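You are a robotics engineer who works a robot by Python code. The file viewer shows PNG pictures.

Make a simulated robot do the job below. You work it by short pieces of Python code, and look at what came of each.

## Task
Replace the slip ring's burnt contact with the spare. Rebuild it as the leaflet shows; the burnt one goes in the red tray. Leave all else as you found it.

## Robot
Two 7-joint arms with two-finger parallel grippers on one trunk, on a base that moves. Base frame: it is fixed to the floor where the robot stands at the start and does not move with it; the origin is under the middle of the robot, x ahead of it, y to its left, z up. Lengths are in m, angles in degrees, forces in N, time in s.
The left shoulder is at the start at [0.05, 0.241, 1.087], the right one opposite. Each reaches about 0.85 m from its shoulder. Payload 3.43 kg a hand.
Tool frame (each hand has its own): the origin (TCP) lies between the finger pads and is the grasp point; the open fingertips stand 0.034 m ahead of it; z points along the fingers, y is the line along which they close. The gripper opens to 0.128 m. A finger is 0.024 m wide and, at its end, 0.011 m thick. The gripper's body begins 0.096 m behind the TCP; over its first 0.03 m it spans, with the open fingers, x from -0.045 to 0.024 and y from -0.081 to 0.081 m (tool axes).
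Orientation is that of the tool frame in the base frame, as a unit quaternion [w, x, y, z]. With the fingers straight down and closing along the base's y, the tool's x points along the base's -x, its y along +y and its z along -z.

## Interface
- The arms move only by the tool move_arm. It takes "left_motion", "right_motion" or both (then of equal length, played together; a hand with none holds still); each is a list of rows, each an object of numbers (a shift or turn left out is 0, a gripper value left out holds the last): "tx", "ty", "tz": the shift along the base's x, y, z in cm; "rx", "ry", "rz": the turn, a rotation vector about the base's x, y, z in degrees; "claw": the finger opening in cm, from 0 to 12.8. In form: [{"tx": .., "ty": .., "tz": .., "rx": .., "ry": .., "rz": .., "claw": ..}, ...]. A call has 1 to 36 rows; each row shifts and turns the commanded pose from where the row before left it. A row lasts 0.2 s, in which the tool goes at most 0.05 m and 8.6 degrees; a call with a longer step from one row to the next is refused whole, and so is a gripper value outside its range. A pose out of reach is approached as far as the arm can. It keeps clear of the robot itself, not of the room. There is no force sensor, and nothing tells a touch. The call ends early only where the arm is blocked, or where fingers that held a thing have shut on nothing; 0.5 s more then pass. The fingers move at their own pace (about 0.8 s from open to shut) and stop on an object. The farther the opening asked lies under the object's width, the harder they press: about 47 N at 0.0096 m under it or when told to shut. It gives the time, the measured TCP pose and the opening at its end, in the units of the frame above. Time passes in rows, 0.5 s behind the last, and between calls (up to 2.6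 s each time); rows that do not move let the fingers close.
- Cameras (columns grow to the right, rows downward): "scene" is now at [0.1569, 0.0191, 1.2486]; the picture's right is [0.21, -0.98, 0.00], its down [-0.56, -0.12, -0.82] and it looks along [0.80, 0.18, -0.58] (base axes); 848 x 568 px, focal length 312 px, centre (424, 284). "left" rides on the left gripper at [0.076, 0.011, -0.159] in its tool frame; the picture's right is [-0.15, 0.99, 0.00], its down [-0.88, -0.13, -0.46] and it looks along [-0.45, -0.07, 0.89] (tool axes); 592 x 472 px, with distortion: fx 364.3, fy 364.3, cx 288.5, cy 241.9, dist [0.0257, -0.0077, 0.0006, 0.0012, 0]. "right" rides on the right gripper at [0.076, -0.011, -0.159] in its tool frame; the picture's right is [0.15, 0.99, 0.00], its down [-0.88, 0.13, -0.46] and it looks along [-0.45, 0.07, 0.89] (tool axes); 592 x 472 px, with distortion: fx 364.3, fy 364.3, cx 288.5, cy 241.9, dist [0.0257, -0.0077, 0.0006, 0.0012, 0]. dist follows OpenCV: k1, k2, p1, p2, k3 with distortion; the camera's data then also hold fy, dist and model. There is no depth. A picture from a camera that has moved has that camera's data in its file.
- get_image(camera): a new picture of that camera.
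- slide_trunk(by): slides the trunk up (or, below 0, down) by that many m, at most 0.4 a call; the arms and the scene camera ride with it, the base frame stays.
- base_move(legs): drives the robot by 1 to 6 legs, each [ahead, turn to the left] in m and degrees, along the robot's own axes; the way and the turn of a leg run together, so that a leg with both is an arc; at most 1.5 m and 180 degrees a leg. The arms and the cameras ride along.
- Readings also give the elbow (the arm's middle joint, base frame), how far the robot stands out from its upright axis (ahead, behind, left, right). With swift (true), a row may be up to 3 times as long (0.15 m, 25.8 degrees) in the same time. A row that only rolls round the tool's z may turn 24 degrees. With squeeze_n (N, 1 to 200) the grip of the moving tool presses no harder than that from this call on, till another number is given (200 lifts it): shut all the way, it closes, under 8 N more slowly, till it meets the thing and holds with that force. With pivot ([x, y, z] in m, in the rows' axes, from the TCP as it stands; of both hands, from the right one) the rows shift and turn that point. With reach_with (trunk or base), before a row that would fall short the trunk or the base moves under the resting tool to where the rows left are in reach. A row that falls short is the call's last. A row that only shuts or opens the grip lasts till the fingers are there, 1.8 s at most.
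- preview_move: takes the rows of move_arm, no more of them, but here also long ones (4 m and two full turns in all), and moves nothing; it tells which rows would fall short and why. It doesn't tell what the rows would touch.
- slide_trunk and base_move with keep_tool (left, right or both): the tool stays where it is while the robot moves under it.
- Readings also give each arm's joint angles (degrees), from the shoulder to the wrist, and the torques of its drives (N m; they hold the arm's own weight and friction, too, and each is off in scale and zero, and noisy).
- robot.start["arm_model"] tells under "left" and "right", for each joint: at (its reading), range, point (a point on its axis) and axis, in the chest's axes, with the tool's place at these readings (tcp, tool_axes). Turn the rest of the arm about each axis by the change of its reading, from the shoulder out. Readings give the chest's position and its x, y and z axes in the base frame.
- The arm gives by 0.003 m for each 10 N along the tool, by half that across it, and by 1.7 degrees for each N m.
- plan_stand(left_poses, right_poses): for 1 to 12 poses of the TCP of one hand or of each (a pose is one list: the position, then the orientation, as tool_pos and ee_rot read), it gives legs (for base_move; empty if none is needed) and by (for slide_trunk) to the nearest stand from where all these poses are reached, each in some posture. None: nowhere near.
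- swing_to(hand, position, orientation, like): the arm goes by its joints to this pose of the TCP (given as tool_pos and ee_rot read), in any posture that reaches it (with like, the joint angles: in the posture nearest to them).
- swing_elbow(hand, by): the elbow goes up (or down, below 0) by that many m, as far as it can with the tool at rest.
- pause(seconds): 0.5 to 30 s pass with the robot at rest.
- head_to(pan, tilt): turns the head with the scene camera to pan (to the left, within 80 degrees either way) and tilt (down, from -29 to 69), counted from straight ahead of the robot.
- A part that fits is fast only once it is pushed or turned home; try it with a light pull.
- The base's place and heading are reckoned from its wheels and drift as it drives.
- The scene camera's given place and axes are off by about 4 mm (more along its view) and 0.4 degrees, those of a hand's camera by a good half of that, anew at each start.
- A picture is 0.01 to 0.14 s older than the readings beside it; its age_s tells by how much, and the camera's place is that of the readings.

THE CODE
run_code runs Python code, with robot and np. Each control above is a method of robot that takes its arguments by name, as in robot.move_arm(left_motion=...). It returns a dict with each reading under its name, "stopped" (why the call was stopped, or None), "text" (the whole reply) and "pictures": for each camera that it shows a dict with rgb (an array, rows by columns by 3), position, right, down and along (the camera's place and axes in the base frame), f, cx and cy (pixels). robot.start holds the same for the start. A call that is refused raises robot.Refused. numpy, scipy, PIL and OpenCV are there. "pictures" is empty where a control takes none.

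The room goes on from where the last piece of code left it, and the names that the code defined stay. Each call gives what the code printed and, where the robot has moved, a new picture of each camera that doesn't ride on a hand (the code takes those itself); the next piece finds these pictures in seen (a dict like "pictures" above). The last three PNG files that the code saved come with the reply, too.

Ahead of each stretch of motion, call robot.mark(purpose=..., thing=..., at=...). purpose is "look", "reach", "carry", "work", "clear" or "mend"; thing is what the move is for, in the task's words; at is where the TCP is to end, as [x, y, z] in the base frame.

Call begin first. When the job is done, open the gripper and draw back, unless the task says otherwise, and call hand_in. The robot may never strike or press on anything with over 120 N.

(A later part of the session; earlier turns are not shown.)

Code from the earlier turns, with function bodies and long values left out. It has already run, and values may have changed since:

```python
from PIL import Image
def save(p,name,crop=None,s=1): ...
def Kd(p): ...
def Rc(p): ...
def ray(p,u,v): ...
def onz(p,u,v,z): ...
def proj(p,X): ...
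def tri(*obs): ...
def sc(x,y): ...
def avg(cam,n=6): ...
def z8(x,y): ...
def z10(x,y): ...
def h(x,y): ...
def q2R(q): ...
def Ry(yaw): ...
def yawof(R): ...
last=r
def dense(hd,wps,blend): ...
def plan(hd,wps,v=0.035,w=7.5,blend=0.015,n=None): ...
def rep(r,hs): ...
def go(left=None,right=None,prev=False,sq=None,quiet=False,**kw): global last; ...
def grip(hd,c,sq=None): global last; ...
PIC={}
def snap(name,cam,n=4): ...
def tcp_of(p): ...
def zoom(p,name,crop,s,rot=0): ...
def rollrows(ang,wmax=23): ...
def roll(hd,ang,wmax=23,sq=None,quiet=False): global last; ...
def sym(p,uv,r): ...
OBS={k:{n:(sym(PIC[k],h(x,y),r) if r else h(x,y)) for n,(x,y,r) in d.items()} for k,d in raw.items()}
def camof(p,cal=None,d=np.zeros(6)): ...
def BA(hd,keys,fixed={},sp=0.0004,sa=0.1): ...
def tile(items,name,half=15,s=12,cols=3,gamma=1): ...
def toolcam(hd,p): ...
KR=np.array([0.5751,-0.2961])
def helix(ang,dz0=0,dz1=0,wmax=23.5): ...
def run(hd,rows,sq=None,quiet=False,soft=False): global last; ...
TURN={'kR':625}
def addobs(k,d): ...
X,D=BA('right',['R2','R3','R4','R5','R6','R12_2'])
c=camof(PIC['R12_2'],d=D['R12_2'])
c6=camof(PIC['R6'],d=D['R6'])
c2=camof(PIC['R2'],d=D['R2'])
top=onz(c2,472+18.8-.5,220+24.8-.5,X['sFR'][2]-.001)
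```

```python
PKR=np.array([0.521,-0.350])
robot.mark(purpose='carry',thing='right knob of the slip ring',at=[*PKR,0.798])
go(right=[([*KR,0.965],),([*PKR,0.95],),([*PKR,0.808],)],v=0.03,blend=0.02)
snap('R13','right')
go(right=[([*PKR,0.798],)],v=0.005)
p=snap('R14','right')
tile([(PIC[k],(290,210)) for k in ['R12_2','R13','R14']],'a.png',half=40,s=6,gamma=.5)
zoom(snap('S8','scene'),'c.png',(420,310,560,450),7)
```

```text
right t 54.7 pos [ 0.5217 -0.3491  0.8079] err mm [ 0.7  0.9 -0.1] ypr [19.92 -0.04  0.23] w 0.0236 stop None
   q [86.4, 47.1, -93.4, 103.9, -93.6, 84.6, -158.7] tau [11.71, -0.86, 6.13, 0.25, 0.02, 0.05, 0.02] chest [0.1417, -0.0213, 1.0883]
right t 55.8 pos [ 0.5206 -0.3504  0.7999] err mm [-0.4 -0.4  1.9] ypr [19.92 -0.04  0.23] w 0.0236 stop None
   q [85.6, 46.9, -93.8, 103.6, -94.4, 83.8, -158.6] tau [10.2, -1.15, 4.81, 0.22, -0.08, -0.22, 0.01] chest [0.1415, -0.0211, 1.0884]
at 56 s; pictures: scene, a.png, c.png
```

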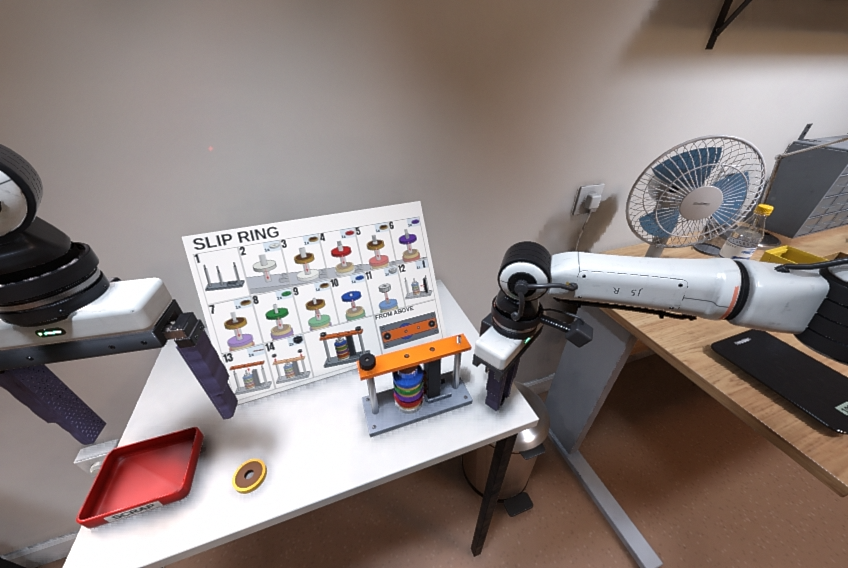

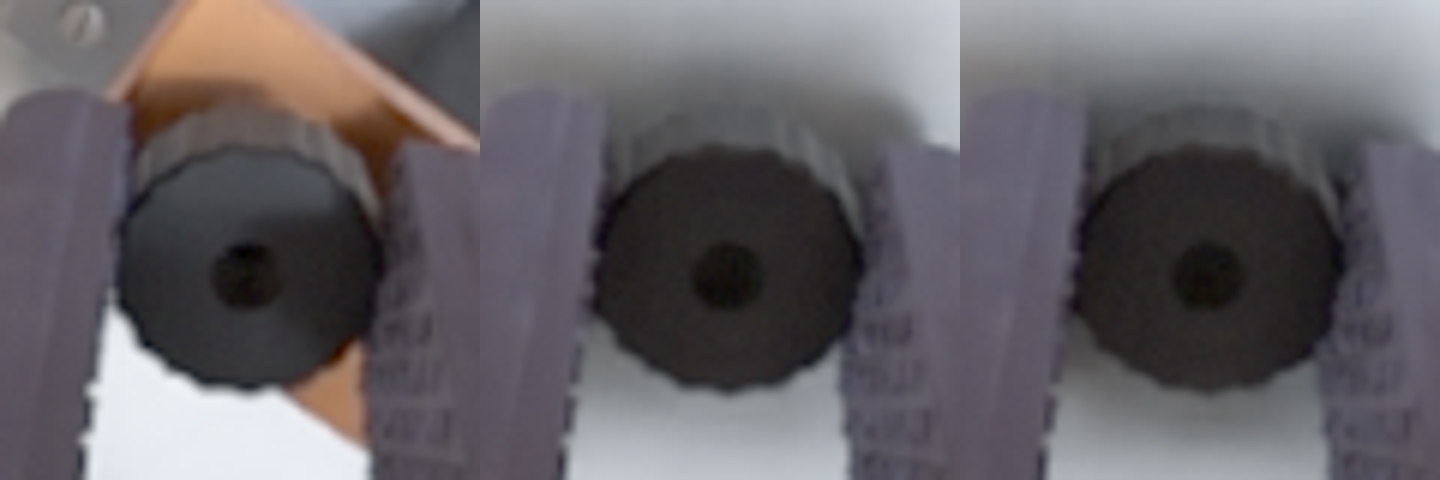

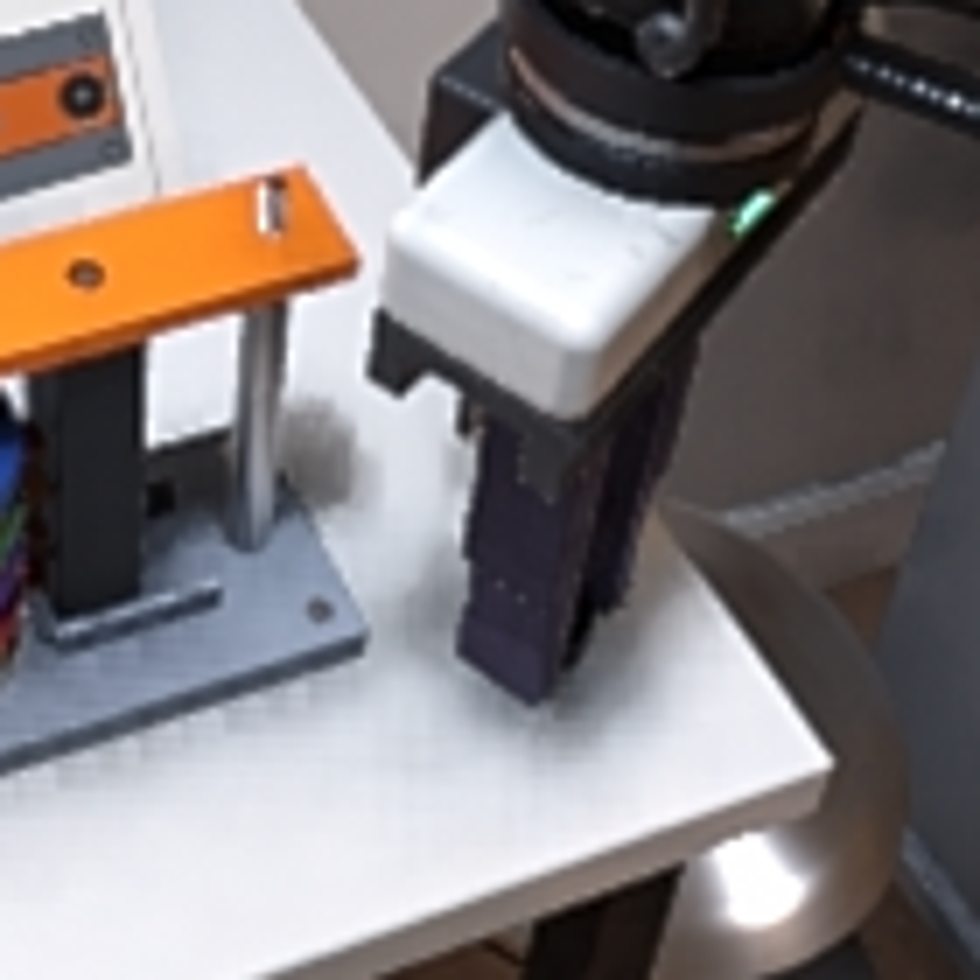

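```python
KL=np.array([0.5970,-0.1500])
robot.mark(purpose='clear',thing='right knob of the slip ring',at=[*PKR,0.90])
grip('right',3.8)
snap('R15','right')
robot.mark(purpose='reach',thing='left knob of the slip ring',at=[*KL,0.925])
go(right=[([*PKR,0.85],20),([*PKR,0.968],-10),([0.585,-0.18,0.968],-80),([*KL,0.955],-98.7)],v=0.04,w=8.2,blend=0.025)
p=snap('R16','right');save(p,'b.png',s=2)
tile([(PIC[k],(290,210)) for k in ['R14','R15','R16']],'a.png',half=40,s=6,gamma=.5)
print(last['text'])
```

```text
right t 56.6 pos [ 0.5212 -0.3502  0.7973] err mm [ 0.2 -0.2 -0.7] ypr [19.92 -0.04  0.23] w 0.0374 stop None
   q [85.4, 46.9, -93.9, 103.6, -94.6, 83.7, -158.6] tau [11.8, 0.03, 6.05, 0.59, 0.02, -0.08, -0.01] chest [0.1417, -0.0213, 1.0883]
right t 60.7 pos [ 0.598  -0.1503  0.9549] err mm [ 1.  -0.3 -0.1] ypr [-98.76   0.25   0.06] w 0.0374 stop None
   q [105.2, 9.6, -91.9, 78.1, -75.3, 93.5, -28.1] tau [13.38, 0.69, 5.77, -0.95, -0.05, -0.18, -0.05] chest [0.1417, -0.0195, 1.0862]
time_s: 60.7
left_tool_pos: [0.6012, 0.0903, 0.9544]
left_ee_rot: [-0.001, 0.136, 0.991, 0.0]
left_gripper_width: 0.1281
left_joint angles: [99.0, 52.6, -81.5, 111.4, 101.0, -102.5, 60.5]
left_joint torques: [16.11, 0.35, 5.82, -1.98, 0.02, -0.08, -0.05]
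left_elbow: [0.5136, 0.3686, 1.1208]
right_tool_pos: [0.598, -0.1503, 0.9549]
right_ee_rot: [-0.001, 0.759, 0.651, 0.002]
right_gripper_width: 0.0374
right_joint angles: [105.2, 9.6, -91.9, 78.1, -75.3, 93.5, -28.1]
right_joint torques: [13.38, 0.69, 5.77, -0.95, -0.05, -0.18, -0.05]
right_elbow: [0.4044, -0.3762, 1.1672]
right joints allow a turn about the tool's z of: [230.0, -140.0]
trunk travel left (down, up): [-0.258, 0.143]
robot x, y, heading: [0.1404, -0.0185, -16.0]
stands out: [0.542, 0.28, 0.539, 0.332]
chest position: [0.1417, -0.0195, 1.0862]
chest axes: [[0.9625, -0.2713, 0.0], [0.2713, 0.9625, 0.0001], [-0.0001, -0.0001, 1.0]]
head pan, tilt: [-12.0, 35.0]
at 61 s; pictures: scene, b.png, a.png
```

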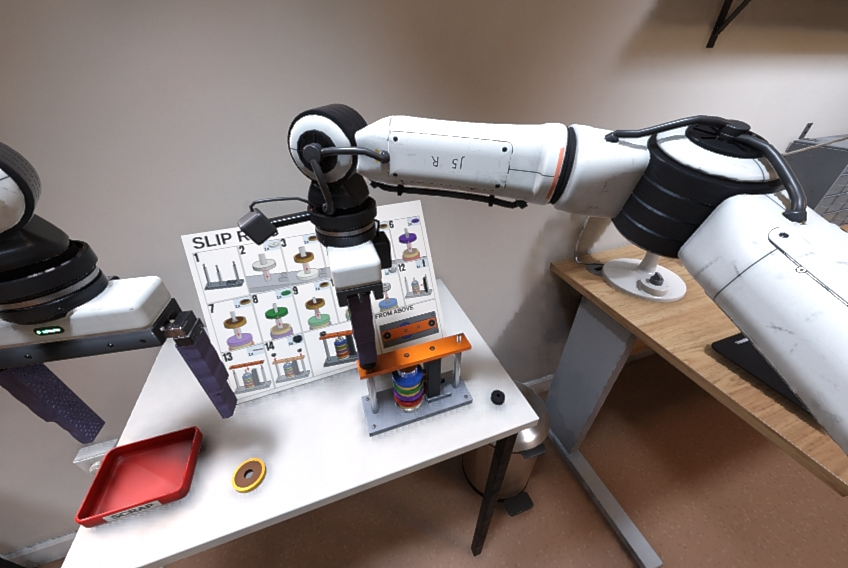

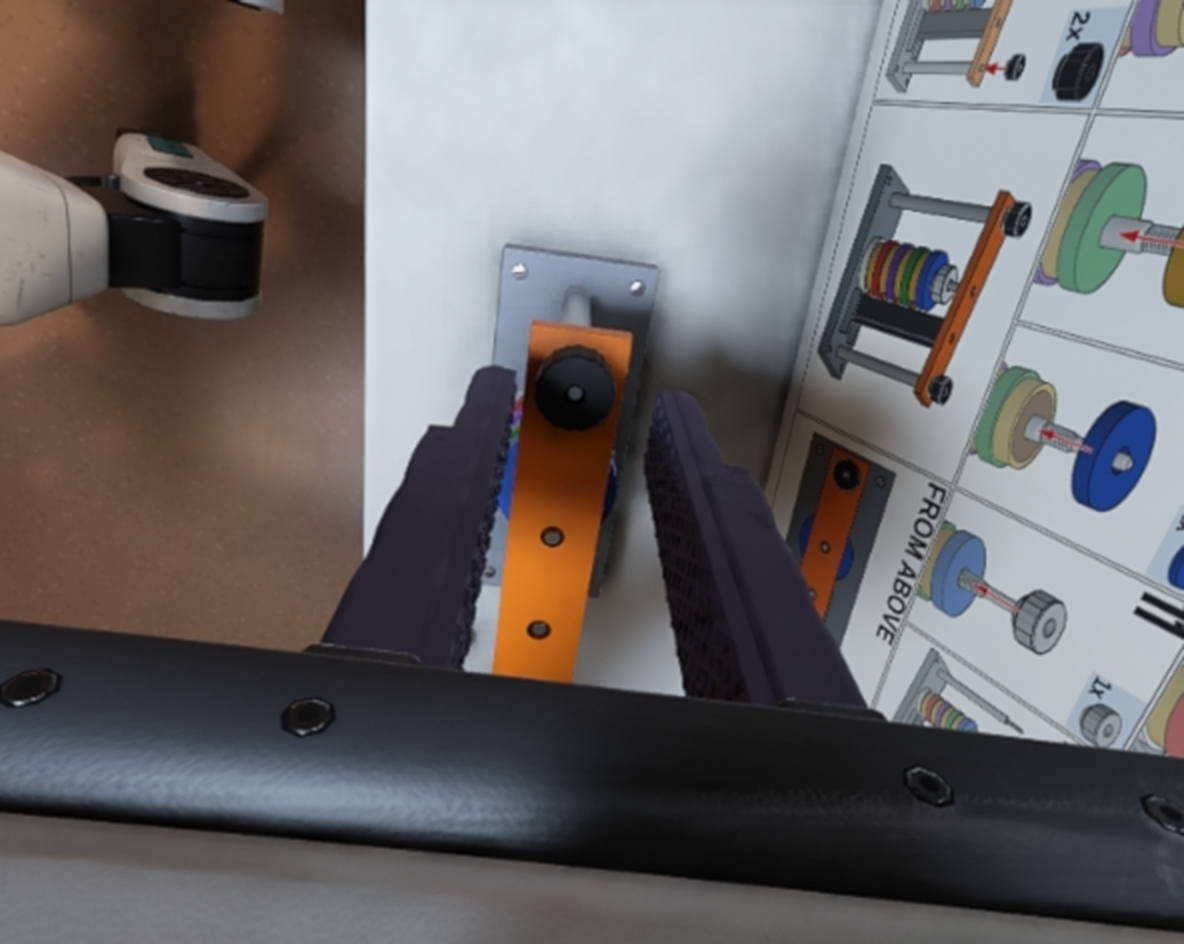

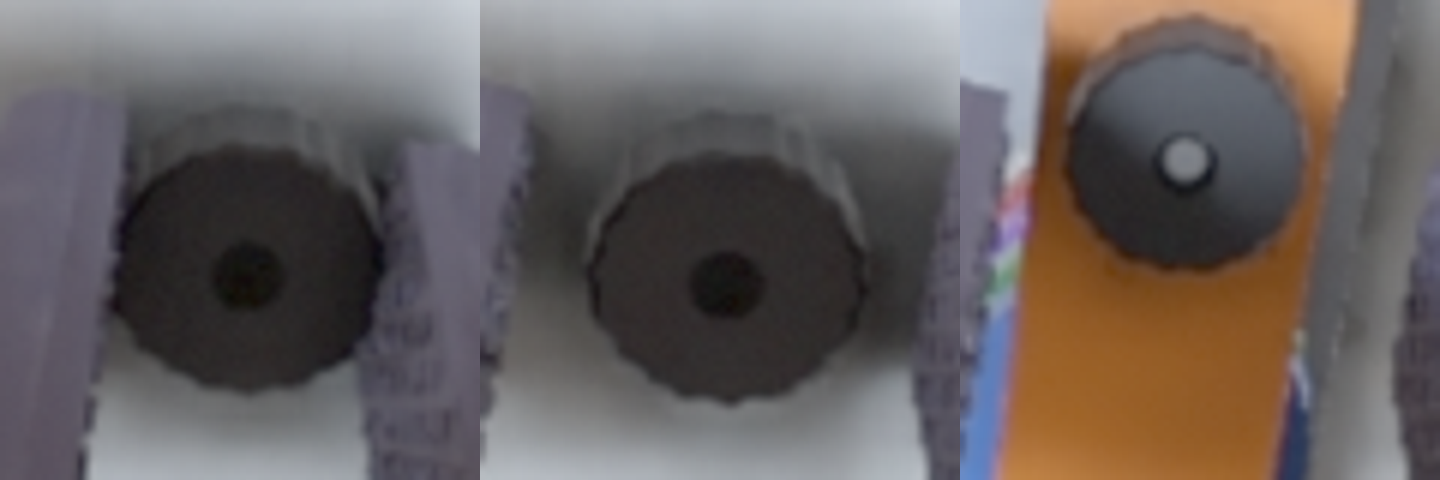

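```python
addobs('R16',{'kL':(575,393,3.5),'sh':(553,536,4.5),'pin':(539,629,4.5),'sFL':(519,270.5,0),'sBL':(637,287,0),'l1':(818,448,3),'l2':(880,480,3),'lKL':(847,473,3),'lh1':(825,547,3)})
k1=onz(camof(PIC['R16']),*OBS['R16']['kL'],.9035);print(k1)
rows=helix(-185,-0.003,-0.003);d=(k1[:2]-KL)*100;rows[0]['tx']=float(d[0]);rows[0]['ty']=float(d[1])
run('right',rows)
p=snap('R17','right');save(p,'a.png',s=2)
c=camof(p);uv=sym(p,proj(c,k1),3.5);print(uv,proj(c,k1),onz(c,*uv,.9035))
zoom(PIC['R16'],'b.png',(400,0,592,390),3.5,90)
```

```text
[ 0.5951 -0.1499  0.9035]
right t 63.0 pos [ 0.5953 -0.1489  0.949 ] err mm [0.2 1.  0. ] ypr [75.94 -0.02 -0.16] w 0.0374 stop None
   q [117.6, 7.3, -110.2, 79.4, -59.9, 80.6, 153.0] tau [13.67, 0.78, 4.79, -2.93, 0.05, -0.04, 0.01] chest [0.1412, -0.021, 1.0868]
(np.float64(289.8873368398556), np.float64(199.74419796151983)) [290.3759 199.5686] [ 0.5954 -0.1498  0.9035]
at 63 s; pictures: scene, a.png, b.png
```

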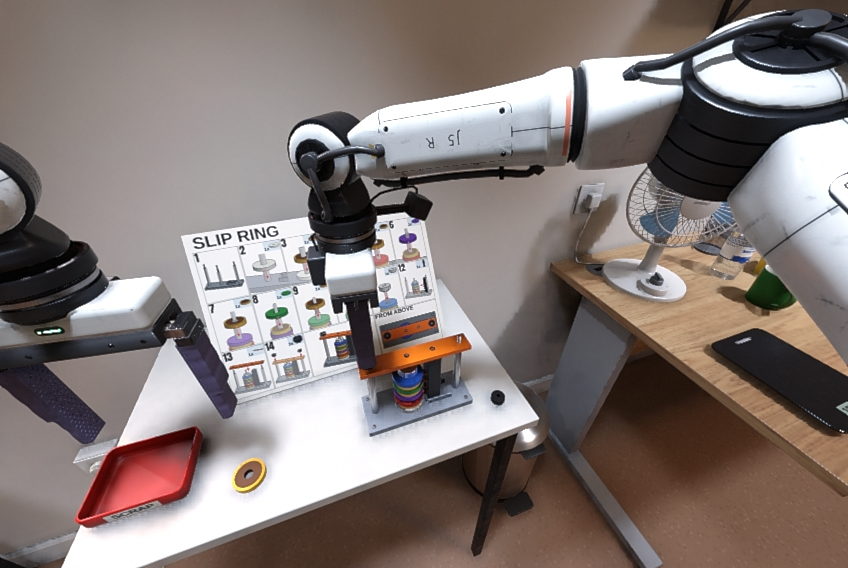

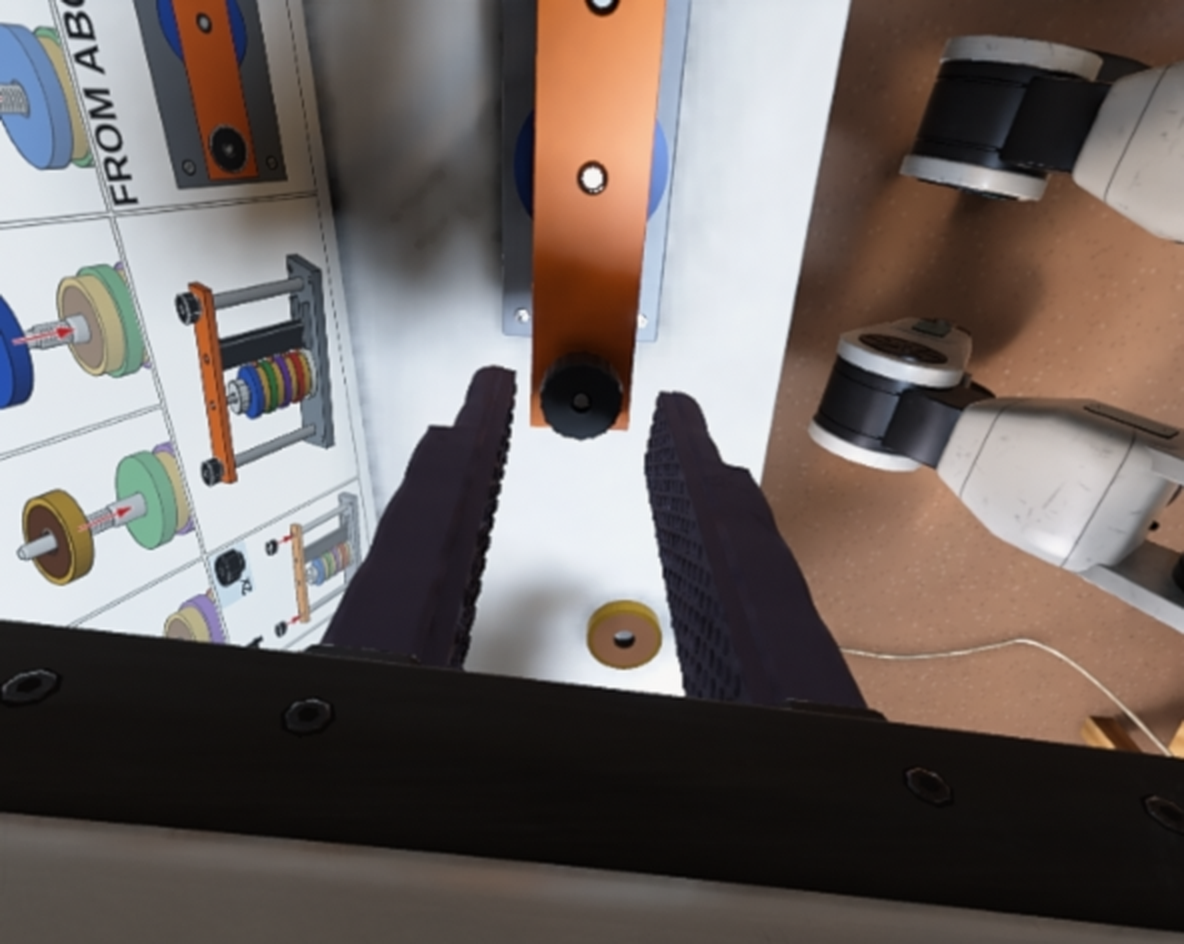

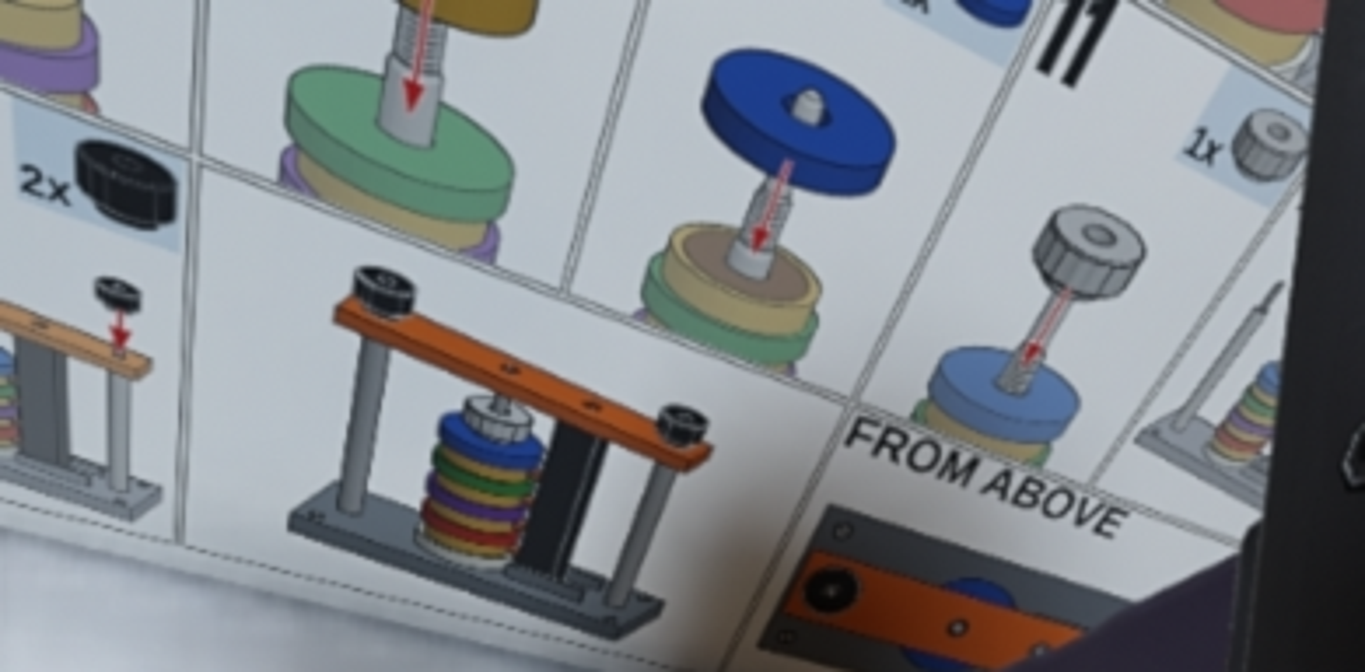

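```python
KL=np.array([0.5952,-0.1498])
go(right=[([*KL,0.925],-288,3.3)],v=0.02)
snap('R18','right')
grip('right',0,sq=30);snap('R19','right')
print([sym(PIC[k],(290.5,215),3.5) for k in ['R18','R19']])
robot.mark(purpose='work',thing='left knob of the slip ring',at=[*KL,0.933])
for i in range(5):
    if i: run('right',[{'claw':3.3}]+helix(-315)+[{'claw':0}],sq=22,quiet=True)
    r=run('right',helix(315,0.0004,0.0005) if i<4 else helix(315,0.0008,0.003))
    snap('R20_%d'%i,'right')
tile([(PIC[k],(290,210)) for k in ['R19']+['R20_%d'%i for i in range(5)]],'a.png',half=40,s=5,gamma=.5)
```

```text
right t 63.9 pos [ 0.596  -0.1493  0.9257] err mm [0.8 0.5 0.7] ypr [72.02  0.09  0.07] w 0.0344 stop None
   q [116.0, 7.1, -112.0, 80.6, -60.9, 77.8, 157.6] tau [13.31, 1.42, 4.98, -2.3, -0.02, -0.14, 0.04] chest [0.1411, -0.021, 1.0868]
right t 65.0 pos [ 0.5952 -0.1487  0.9255] err mm [0.  1.1 0.5] ypr [71.77  0.07 -0.09] w 0.0237 stop None
   q [116.0, 7.1, -112.1, 80.6, -61.0, 77.7, 157.7] tau [13.18, 0.04, 5.07, -1.84, 0.54, 0.23, 0.05] chest [0.1414, -0.0211, 1.0868]
[(np.float64(290.5), np.float64(215.0)), (np.float64(290.00139541625975), np.float64(216.01880950927728))]
right t 68.6 pos [ 0.5962 -0.1498  0.9268] err mm [1.  0.  0.9] ypr [26.96 -0.39  0.14] w 0.0237 stop None
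   q [99.0, 10.5, -88.3, 81.1, -81.9, 94.3, -151.7] tau [14.03, -0.08, 6.41, 0.07, 0.66, 0.65, -0.06] chest [0.1416, -0.0209, 1.0869]
right t 77.5 pos [ 0.5948 -0.1489  0.9279] err mm [-0.4  0.9  1.1] ypr [26.96 -0.36  0.03] w 0.0239 stop None
   q [98.7, 10.3, -87.7, 80.8, -82.3, 94.9, -151.9] tau [12.78, -0.64, 6.05, 0.31, 0.57, 0.15, -0.08] chest [0.1413, -0.0211, 1.087]
right t 86.3 pos [ 0.5949 -0.1487  0.9282] err mm [-0.3  1.1  0.5] ypr [27.07 -0.17  0.2 ] w 0.0236 stop None
   q [98.4, 10.4, -87.3, 80.6, -82.3, 95.3, -152.1] tau [12.95, 0.64, 5.42, -0.31, 0.11, 0.64, -0.06] chest [0.1409, -0.0209, 1.0879]
right t 95.3 pos [ 0.5967 -0.1493  0.929 ] err mm [1.5 0.5 0.4] ypr [27.29 -0.25  0.06] w 0.024 stop None
   q [98.2, 10.3, -86.6, 80.6, -82.8, 95.8, -152.0] tau [13.25, -0.89, 5.55, -0.05, 0.48, 0.39, -0.06] chest [0.1423, -0.0201, 1.0871]
right t 104.3 pos [ 0.5941 -0.1483  0.9333] err mm [-1.1  1.5  0.9] ypr [26.93 -0.03  0.11] w 0.0234 stop None
   q [98.8, 10.1, -86.7, 80.3, -82.2, 96.2, -151.8] tau [14.03, -0.74, 5.77, -0.77, 0.14, 0.04, -0.05] chest [0.1421, -0.0202, 1.0869]
at 104 s; pictures: scene, a.png
```

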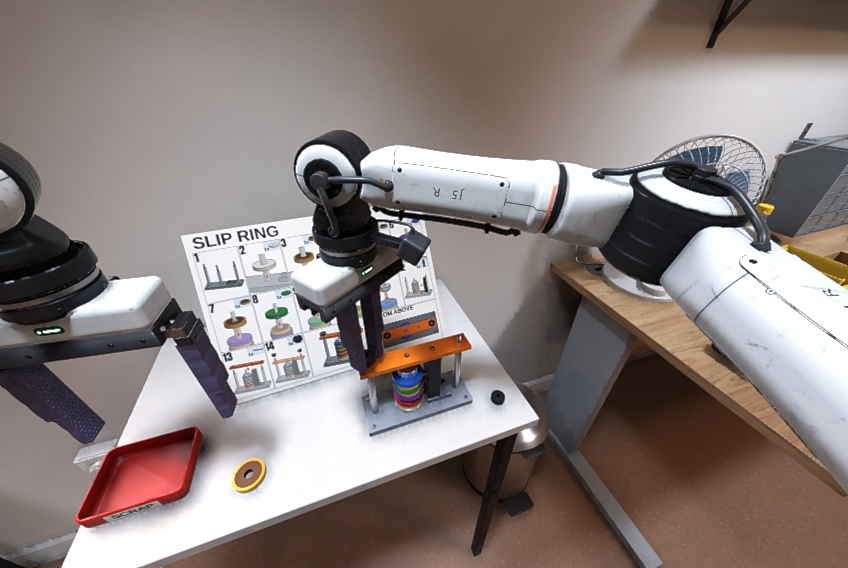

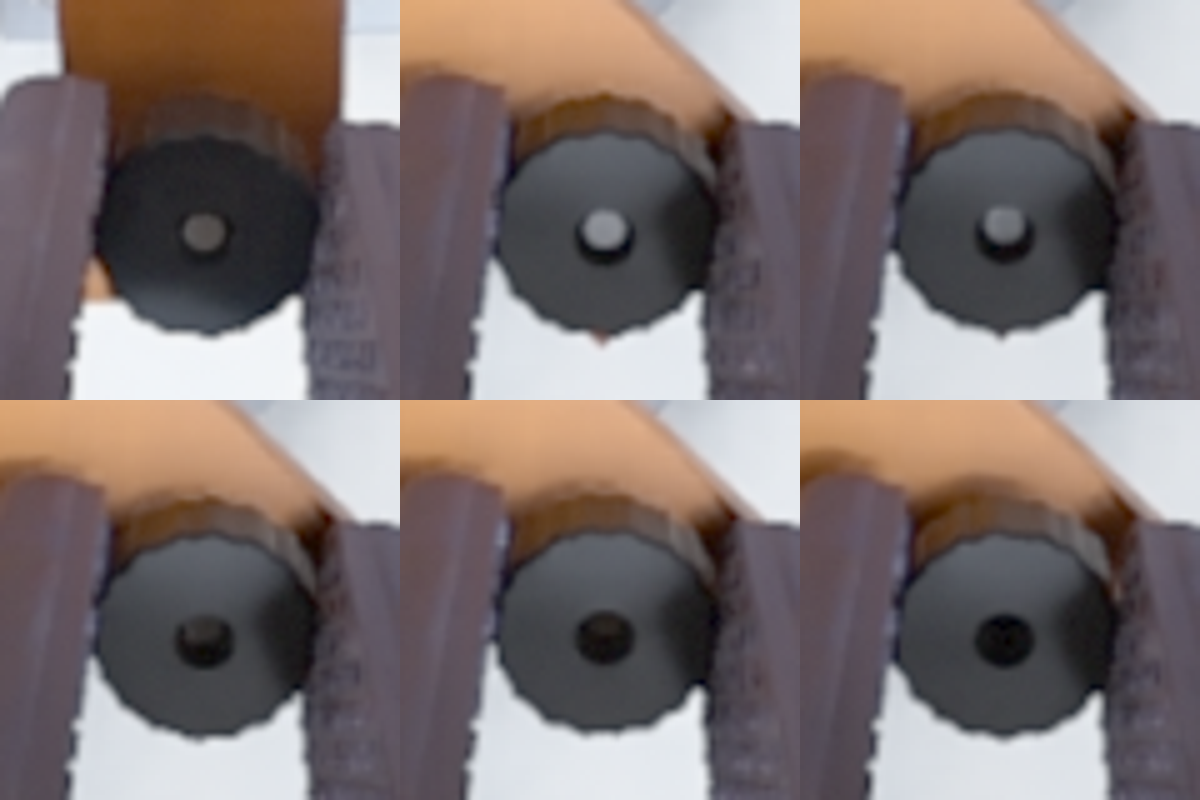

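```python
U=np.r_[(KL-KR)/np.linalg.norm(KL-KR)];N=np.array([U[1],-U[0]]);YA=-90-np.degrees(np.arctan2(U[0],U[1]));print(U,N,YA,np.linalg.norm(KL-KR))
SH=KR+U*0.088
PKL=SH+U*0.13-N*0.06;print(PKL)
robot.mark(purpose='carry',thing='left knob of the slip ring',at=[*PKL,0.799])
go(right=[([*KL,0.955],20),([*KL,0.968],5),([*PKL,0.96],-85),([*PKL,0.88],YA),([*PKL,0.808],)],left=[([0.57,0.21,0.954],)],v=0.03,w=8.2,blend=0.015)
snap('R21','right')
go(right=[([*PKL,0.7985],)],v=0.005)
p=snap('R22','right')
tile([(PIC[k],(290,210)) for k in ['R20_4','R21','R22']],'a.png',half=40,s=6,gamma=.5)
save(snap('L3','left'),'b.png',s=2)
```

```text
[0.1361 0.9907] [ 0.9907 -0.1361] -97.82283048167646 0.14767430379046992
[ 0.5453 -0.072 ]
left t 108.7 pos [0.5698 0.2104 0.9533] err mm [-0.2  0.4 -0.7] ypr [-15.63   0.11  -0.02] w 0.1281 stop None
   q [98.1, 76.3, -77.9, 122.0, 102.6, -105.8, 47.6] tau [11.35, -1.15, 5.09, -2.45, -0.02, -0.15, -0.04] chest [0.1422, -0.0201, 1.0869]
right t 108.7 pos [ 0.5464 -0.0722  0.8087] err mm [ 1.1 -0.2  0.7] ypr [-97.87   0.25   0.06] w 0.0234 stop None
   q [95.6, 1.4, -103.9, 88.0, -83.7, 76.3, -12.8] tau [13.15, 0.53, 5.69, -0.47, -0.08, -0.16, -0.06] chest [0.1422, -0.0201, 1.0869]
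right t 109.8 pos [ 0.5473 -0.0717  0.7988] err mm [2.  0.3 0.3] ypr [-97.87   0.25   0.06] w 0.0234 stop None
   q [94.8, 1.4, -104.6, 87.9, -84.5, 75.6, -12.8] tau [12.79, 0.35, 5.78, -0.29, -0.01, -0.14, 0.01] chest [0.1421, -0.0201, 1.0869]
at 110 s; pictures: scene, a.png, b.png
```

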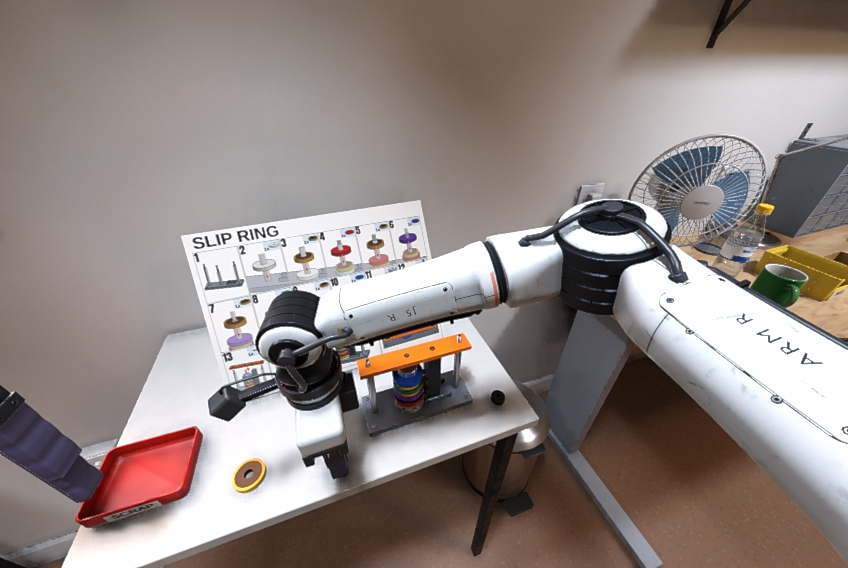

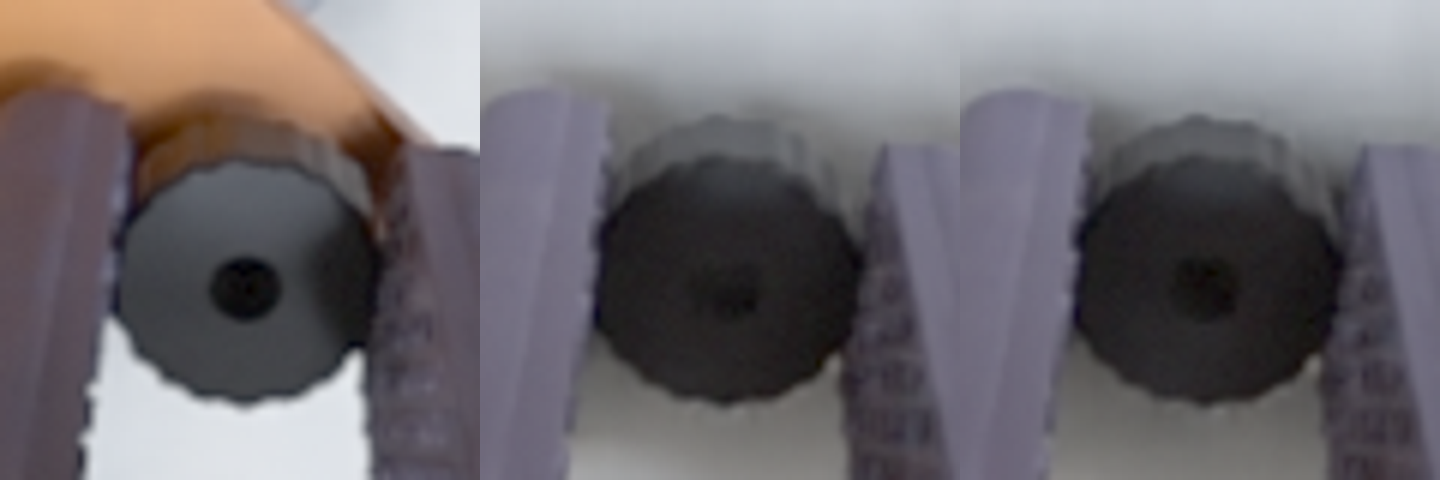

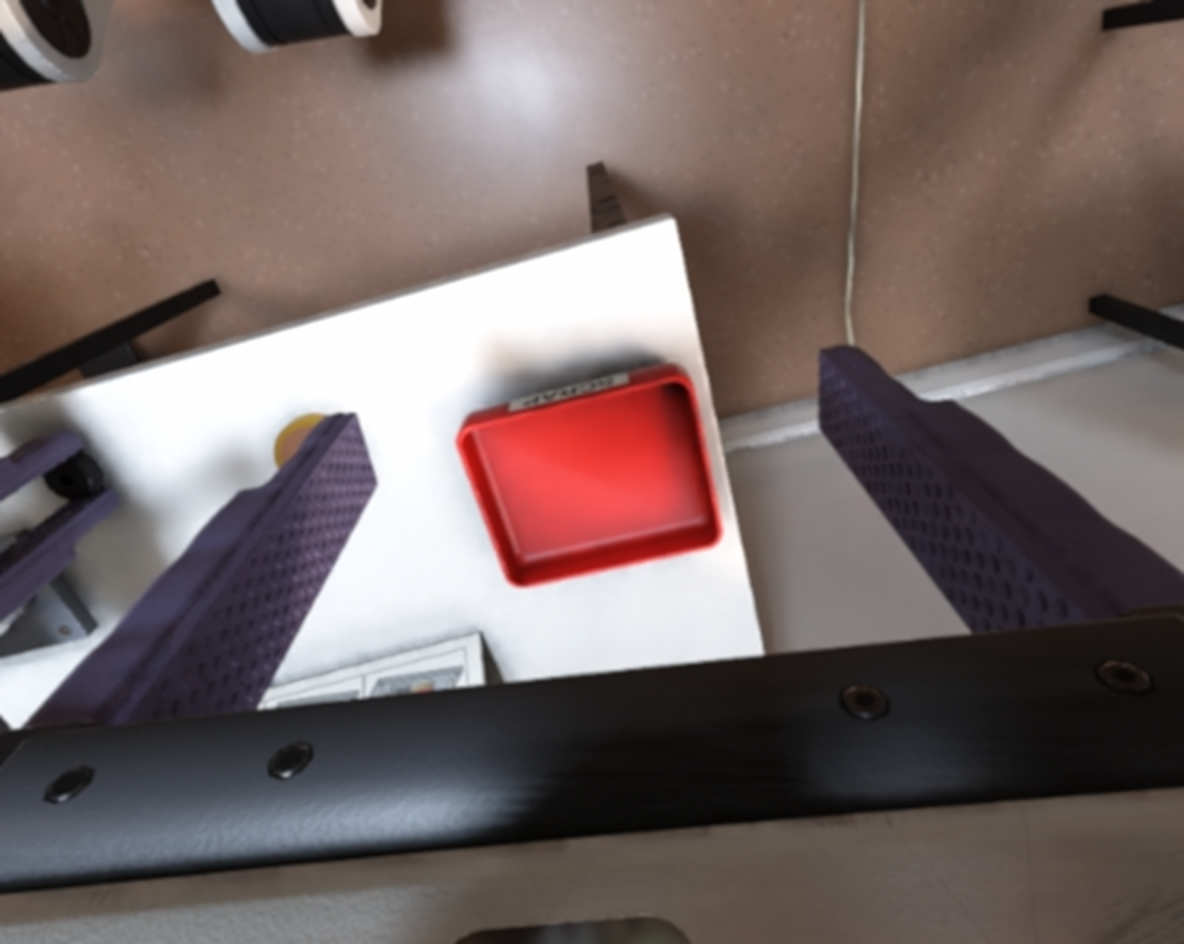

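```python
go(right=[([*PKL,0.797],)],v=0.005);snap('R22','right')
robot.mark(purpose='clear',thing='left knob of the slip ring',at=[*PKL,0.90])
grip('right',3.8);snap('R23','right')
BM=(KL+KR)/2
robot.mark(purpose='reach',thing='top bar of the slip ring',at=[*BM,0.912])
go(right=[([*PKL,0.96],),([*BM,0.962],None,4.8),([*BM,0.94],)],v=0.035,blend=0.02)
p=snap('R24','right');save(p,'b.png',s=2)
tile([(PIC[k],(290,210)) for k in ['R21','R22','R23']],'a.png',half=40,s=6,gamma=.5)
```

```text
right t 110.1 pos [ 0.5472 -0.0718  0.7988] err mm [1.9 0.2 1.8] ypr [-97.87   0.25   0.06] w 0.0234 stop None
   q [94.8, 1.4, -104.6, 87.9, -84.5, 75.5, -12.8] tau [11.55, -0.7, 4.97, -0.93, -0.18, -0.24, 0.0] chest [0.142, -0.0201, 1.0869]
right t 110.9 pos [ 0.5473 -0.0716  0.7969] err mm [ 2.   0.4 -0.1] ypr [-97.87   0.25   0.06] w 0.0374 stop None
   q [94.6, 1.4, -104.8, 87.9, -84.7, 75.3, -12.7] tau [12.77, -0.28, 6.01, -0.43, 0.02, -0.09, 0.0] chest [0.1421, -0.0201, 1.0868]
right t 113.6 pos [ 0.5859 -0.2229  0.9394] err mm [ 0.8  0.  -0.6] ypr [-97.87  -0.08   0.09] w 0.0467 stop None
   q [105.4, 21.2, -95.3, 86.2, -75.8, 91.5, -33.5] tau [14.1, -0.8, 5.81, -0.97, 0.01, -0.03, 0.04] chest [0.1421, -0.0201, 1.0871]
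at 114 s; pictures: scene, b.png, a.png
```

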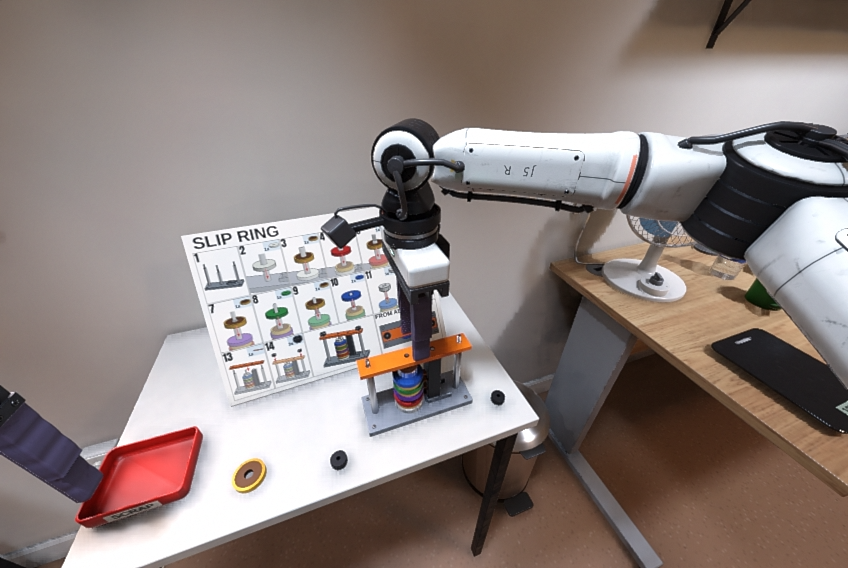

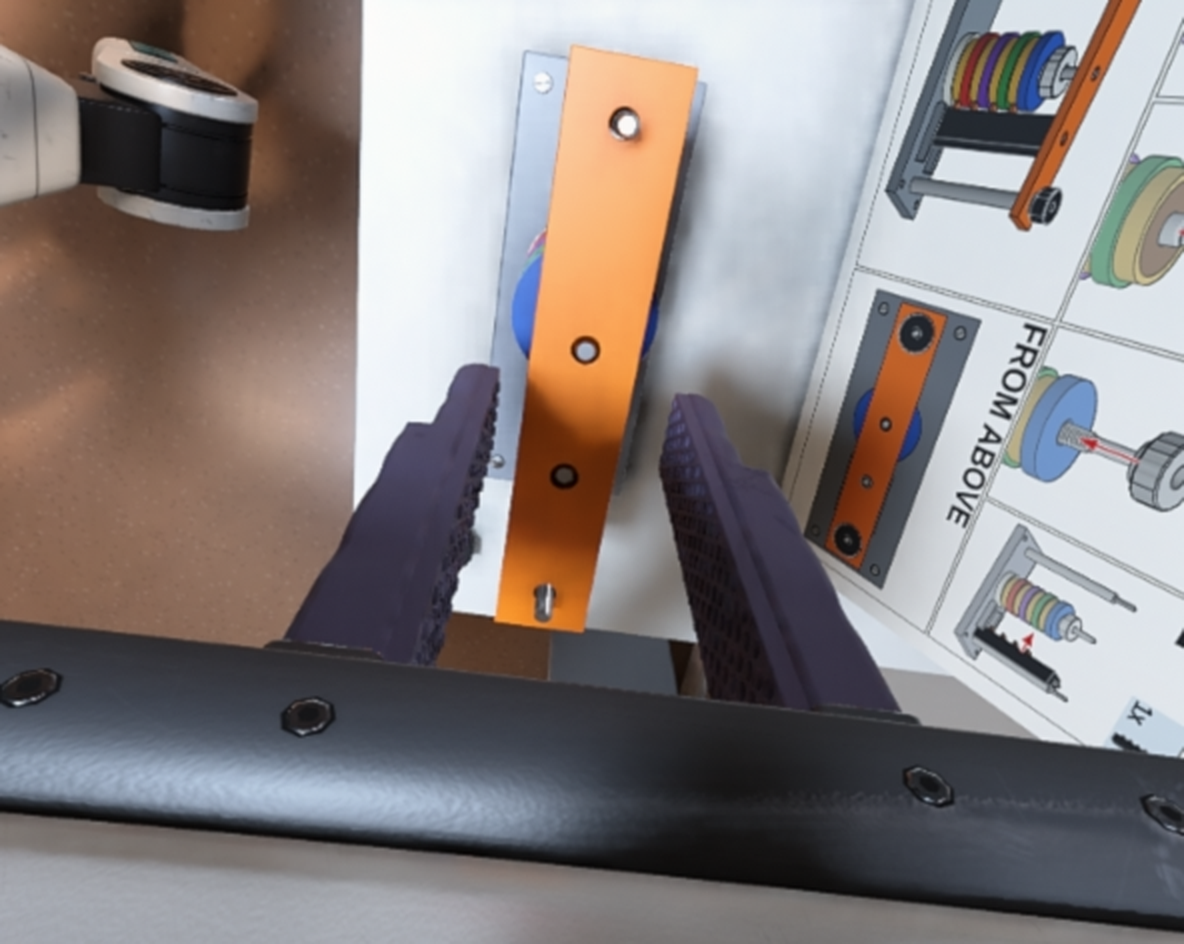

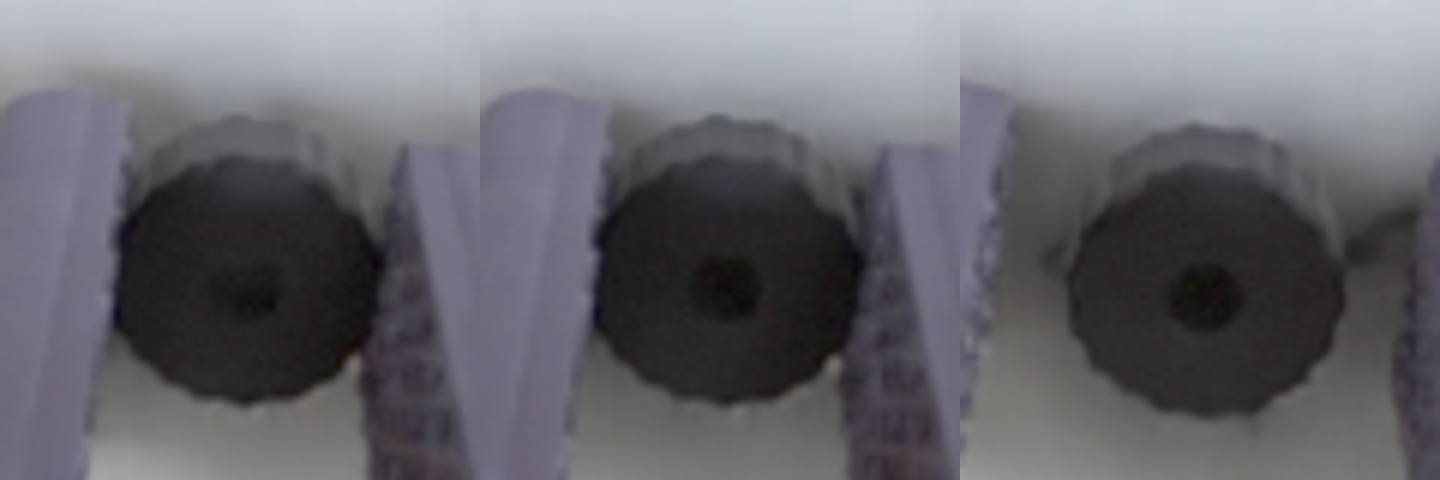

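```python
p=PIC['R24'];c=camof(p)
def un(P_): d=np.array(P_)[:2]-SH;return np.round(np.array([d@U,d@N])*1e3,1)
for uv in [(571,44),(698,68),(495,622),(584,632)]: print('corner',un(onz(c,*h(*uv),.889)))
addobs('R24',{'sh':(585,349.5,5),'pin':(564.5,475,5),'kL':(627,125,0),'sFL':(543,82,0),'sFR':(498,461,0),'l1':(884,308,3),'l2':(960,333,3),'l3':(815,530,3),'l4':(875,569,3),'lKL':(917,332,3),'lKR':(848,539,3),'lh1':(886,424,3),'lh2':(866,482,3)})
for n,z in [('sh',.889),('pin',.889),('kL',.9035)]: print(n,un(onz(c,*OBS['R24'][n],z)))
cl=camof(PIC['L2']);top=onz(cl,237/7-.43,190+882/7-.43,.889);print(top,[proj(cl,top-[0,0,t]) for t in (.006,.008,.01)],(277/7-.43,190+845/7-.43))
zoom(p,'a.png',(260,10,370,200),6)
for uv in [(481,632),(300,687)]: print('leaf bottom',un(onz(camof(PIC['L3']),*h(*uv),.765)))
print('spare',un(onz(cl,*h(496,310),.771)))
```

```text
corner [ 75.  -15.9]
corner [74.5 16.1]
corner [-104.1  -17.7]
corner [-103.9   14.4]
sh [-0.9 -0.8]
pin [-42.3  -1.4]
kL [59.6 -0. ]
[ 0.6129 -0.1277  0.889 ] [array([ 38.291 , 310.6313]), array([ 39.8711, 309.0269]), array([ 41.4312, 307.4427])] (39.14142857142857, 310.2842857142857)
leaf bottom [301.5 101.8]
leaf bottom [179.3 110.1]
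spare [260.1 -32. ]
at 114 s; pictures: a.png
```

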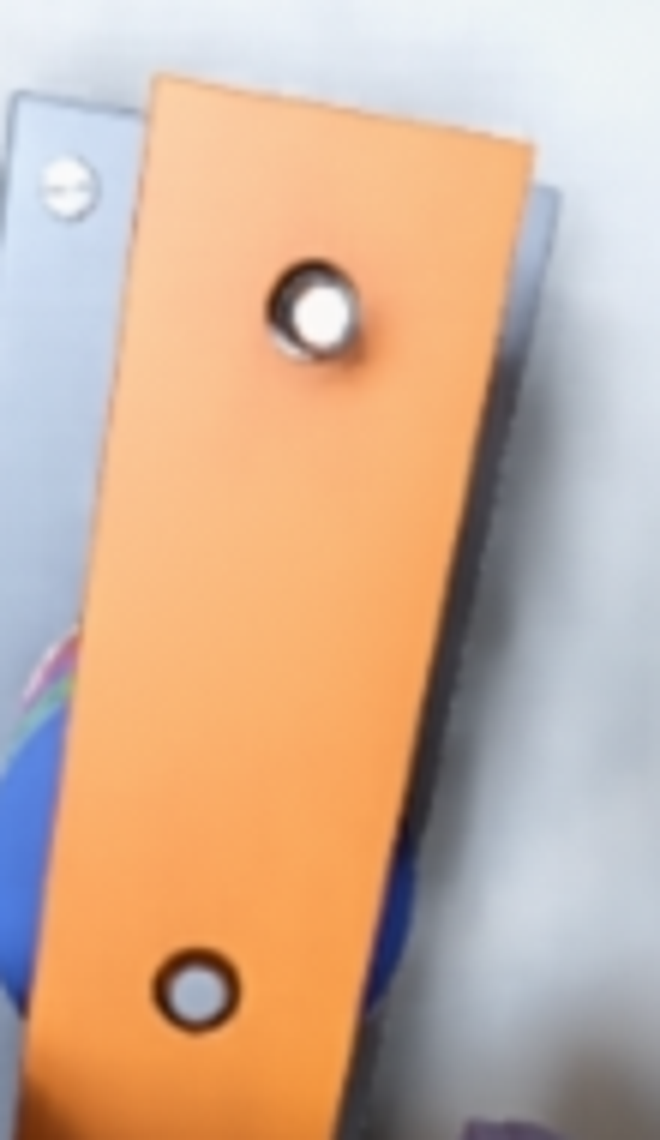

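```python
BM=SH-U*0.0144-N*0.0007;YB=-98.2
go(right=[([*BM,0.916],YB)],v=0.015)
snap('R25','right')
grip('right',0,sq=35);snap('R26','right')
robot.mark(purpose='carry',thing='top bar of the slip ring',at=[*(SH+U*.175+N*.033),0.798])
go(right=[([*BM,0.945],)],v=0.008)
p=snap('R27','right')
def side(ps,name,crop,s,gamma=1):
    ims=[Image.fromarray((255*(np.clip(p['rgb'],0,255)/255.)**gamma).astype(np.uint8)).crop(crop) for p in ps];w,hh=int(ims[0].width*s),int(ims[0].height*s)
    out=Image.new('RGB',(w*len(ims),hh))
    for i,im in enumerate(ims): out.paste(im.resize((w,hh),Image.BICUBIC),(i*w,0))
    out.save(name)
side([PIC[k] for k in ['R25','R26','R27']],'a.png',(225,0,375,360),3)
zoom(snap('S8','scene'),'c.png',(340,290,500,440),7)
```

```text
right t 114.7 pos [ 0.5843 -0.2222  0.9156] err mm [-0.1  0.9 -0.4] ypr [-98.35  -0.16   0.01] w 0.0467 stop None
   q [103.4, 21.7, -96.4, 87.9, -77.6, 89.3, -32.1] tau [13.76, -0.81, 6.06, -0.93, -0.01, -0.12, 0.02] chest [0.1422, -0.0201, 1.0871]
right t 116.5 pos [ 0.5848 -0.2224  0.9156] err mm [ 0.4  0.7 -0.4] ypr [-98.35  -0.16   0.01] w 0.0312 stop None
   q [103.4, 21.6, -96.4, 87.7, -77.7, 89.3, -32.2] tau [13.69, -0.43, 5.93, -1.13, 0.03, -0.07, -0.01] chest [0.1421, -0.0201, 1.0871]
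right t 118.0 pos [ 0.5857 -0.2219  0.9445] err mm [ 1.3  1.2 -0.5] ypr [-98.19  -0.24   0.1 ] w 0.0312 stop None
   q [105.8, 21.3, -94.7, 86.2, -75.6, 92.3, -32.9] tau [14.03, -0.87, 6.03, -1.47, 0.08, -0.04, -0.02] chest [0.1421, -0.0201, 1.0871]
at 118 s; pictures: scene, a.png, c.png
```

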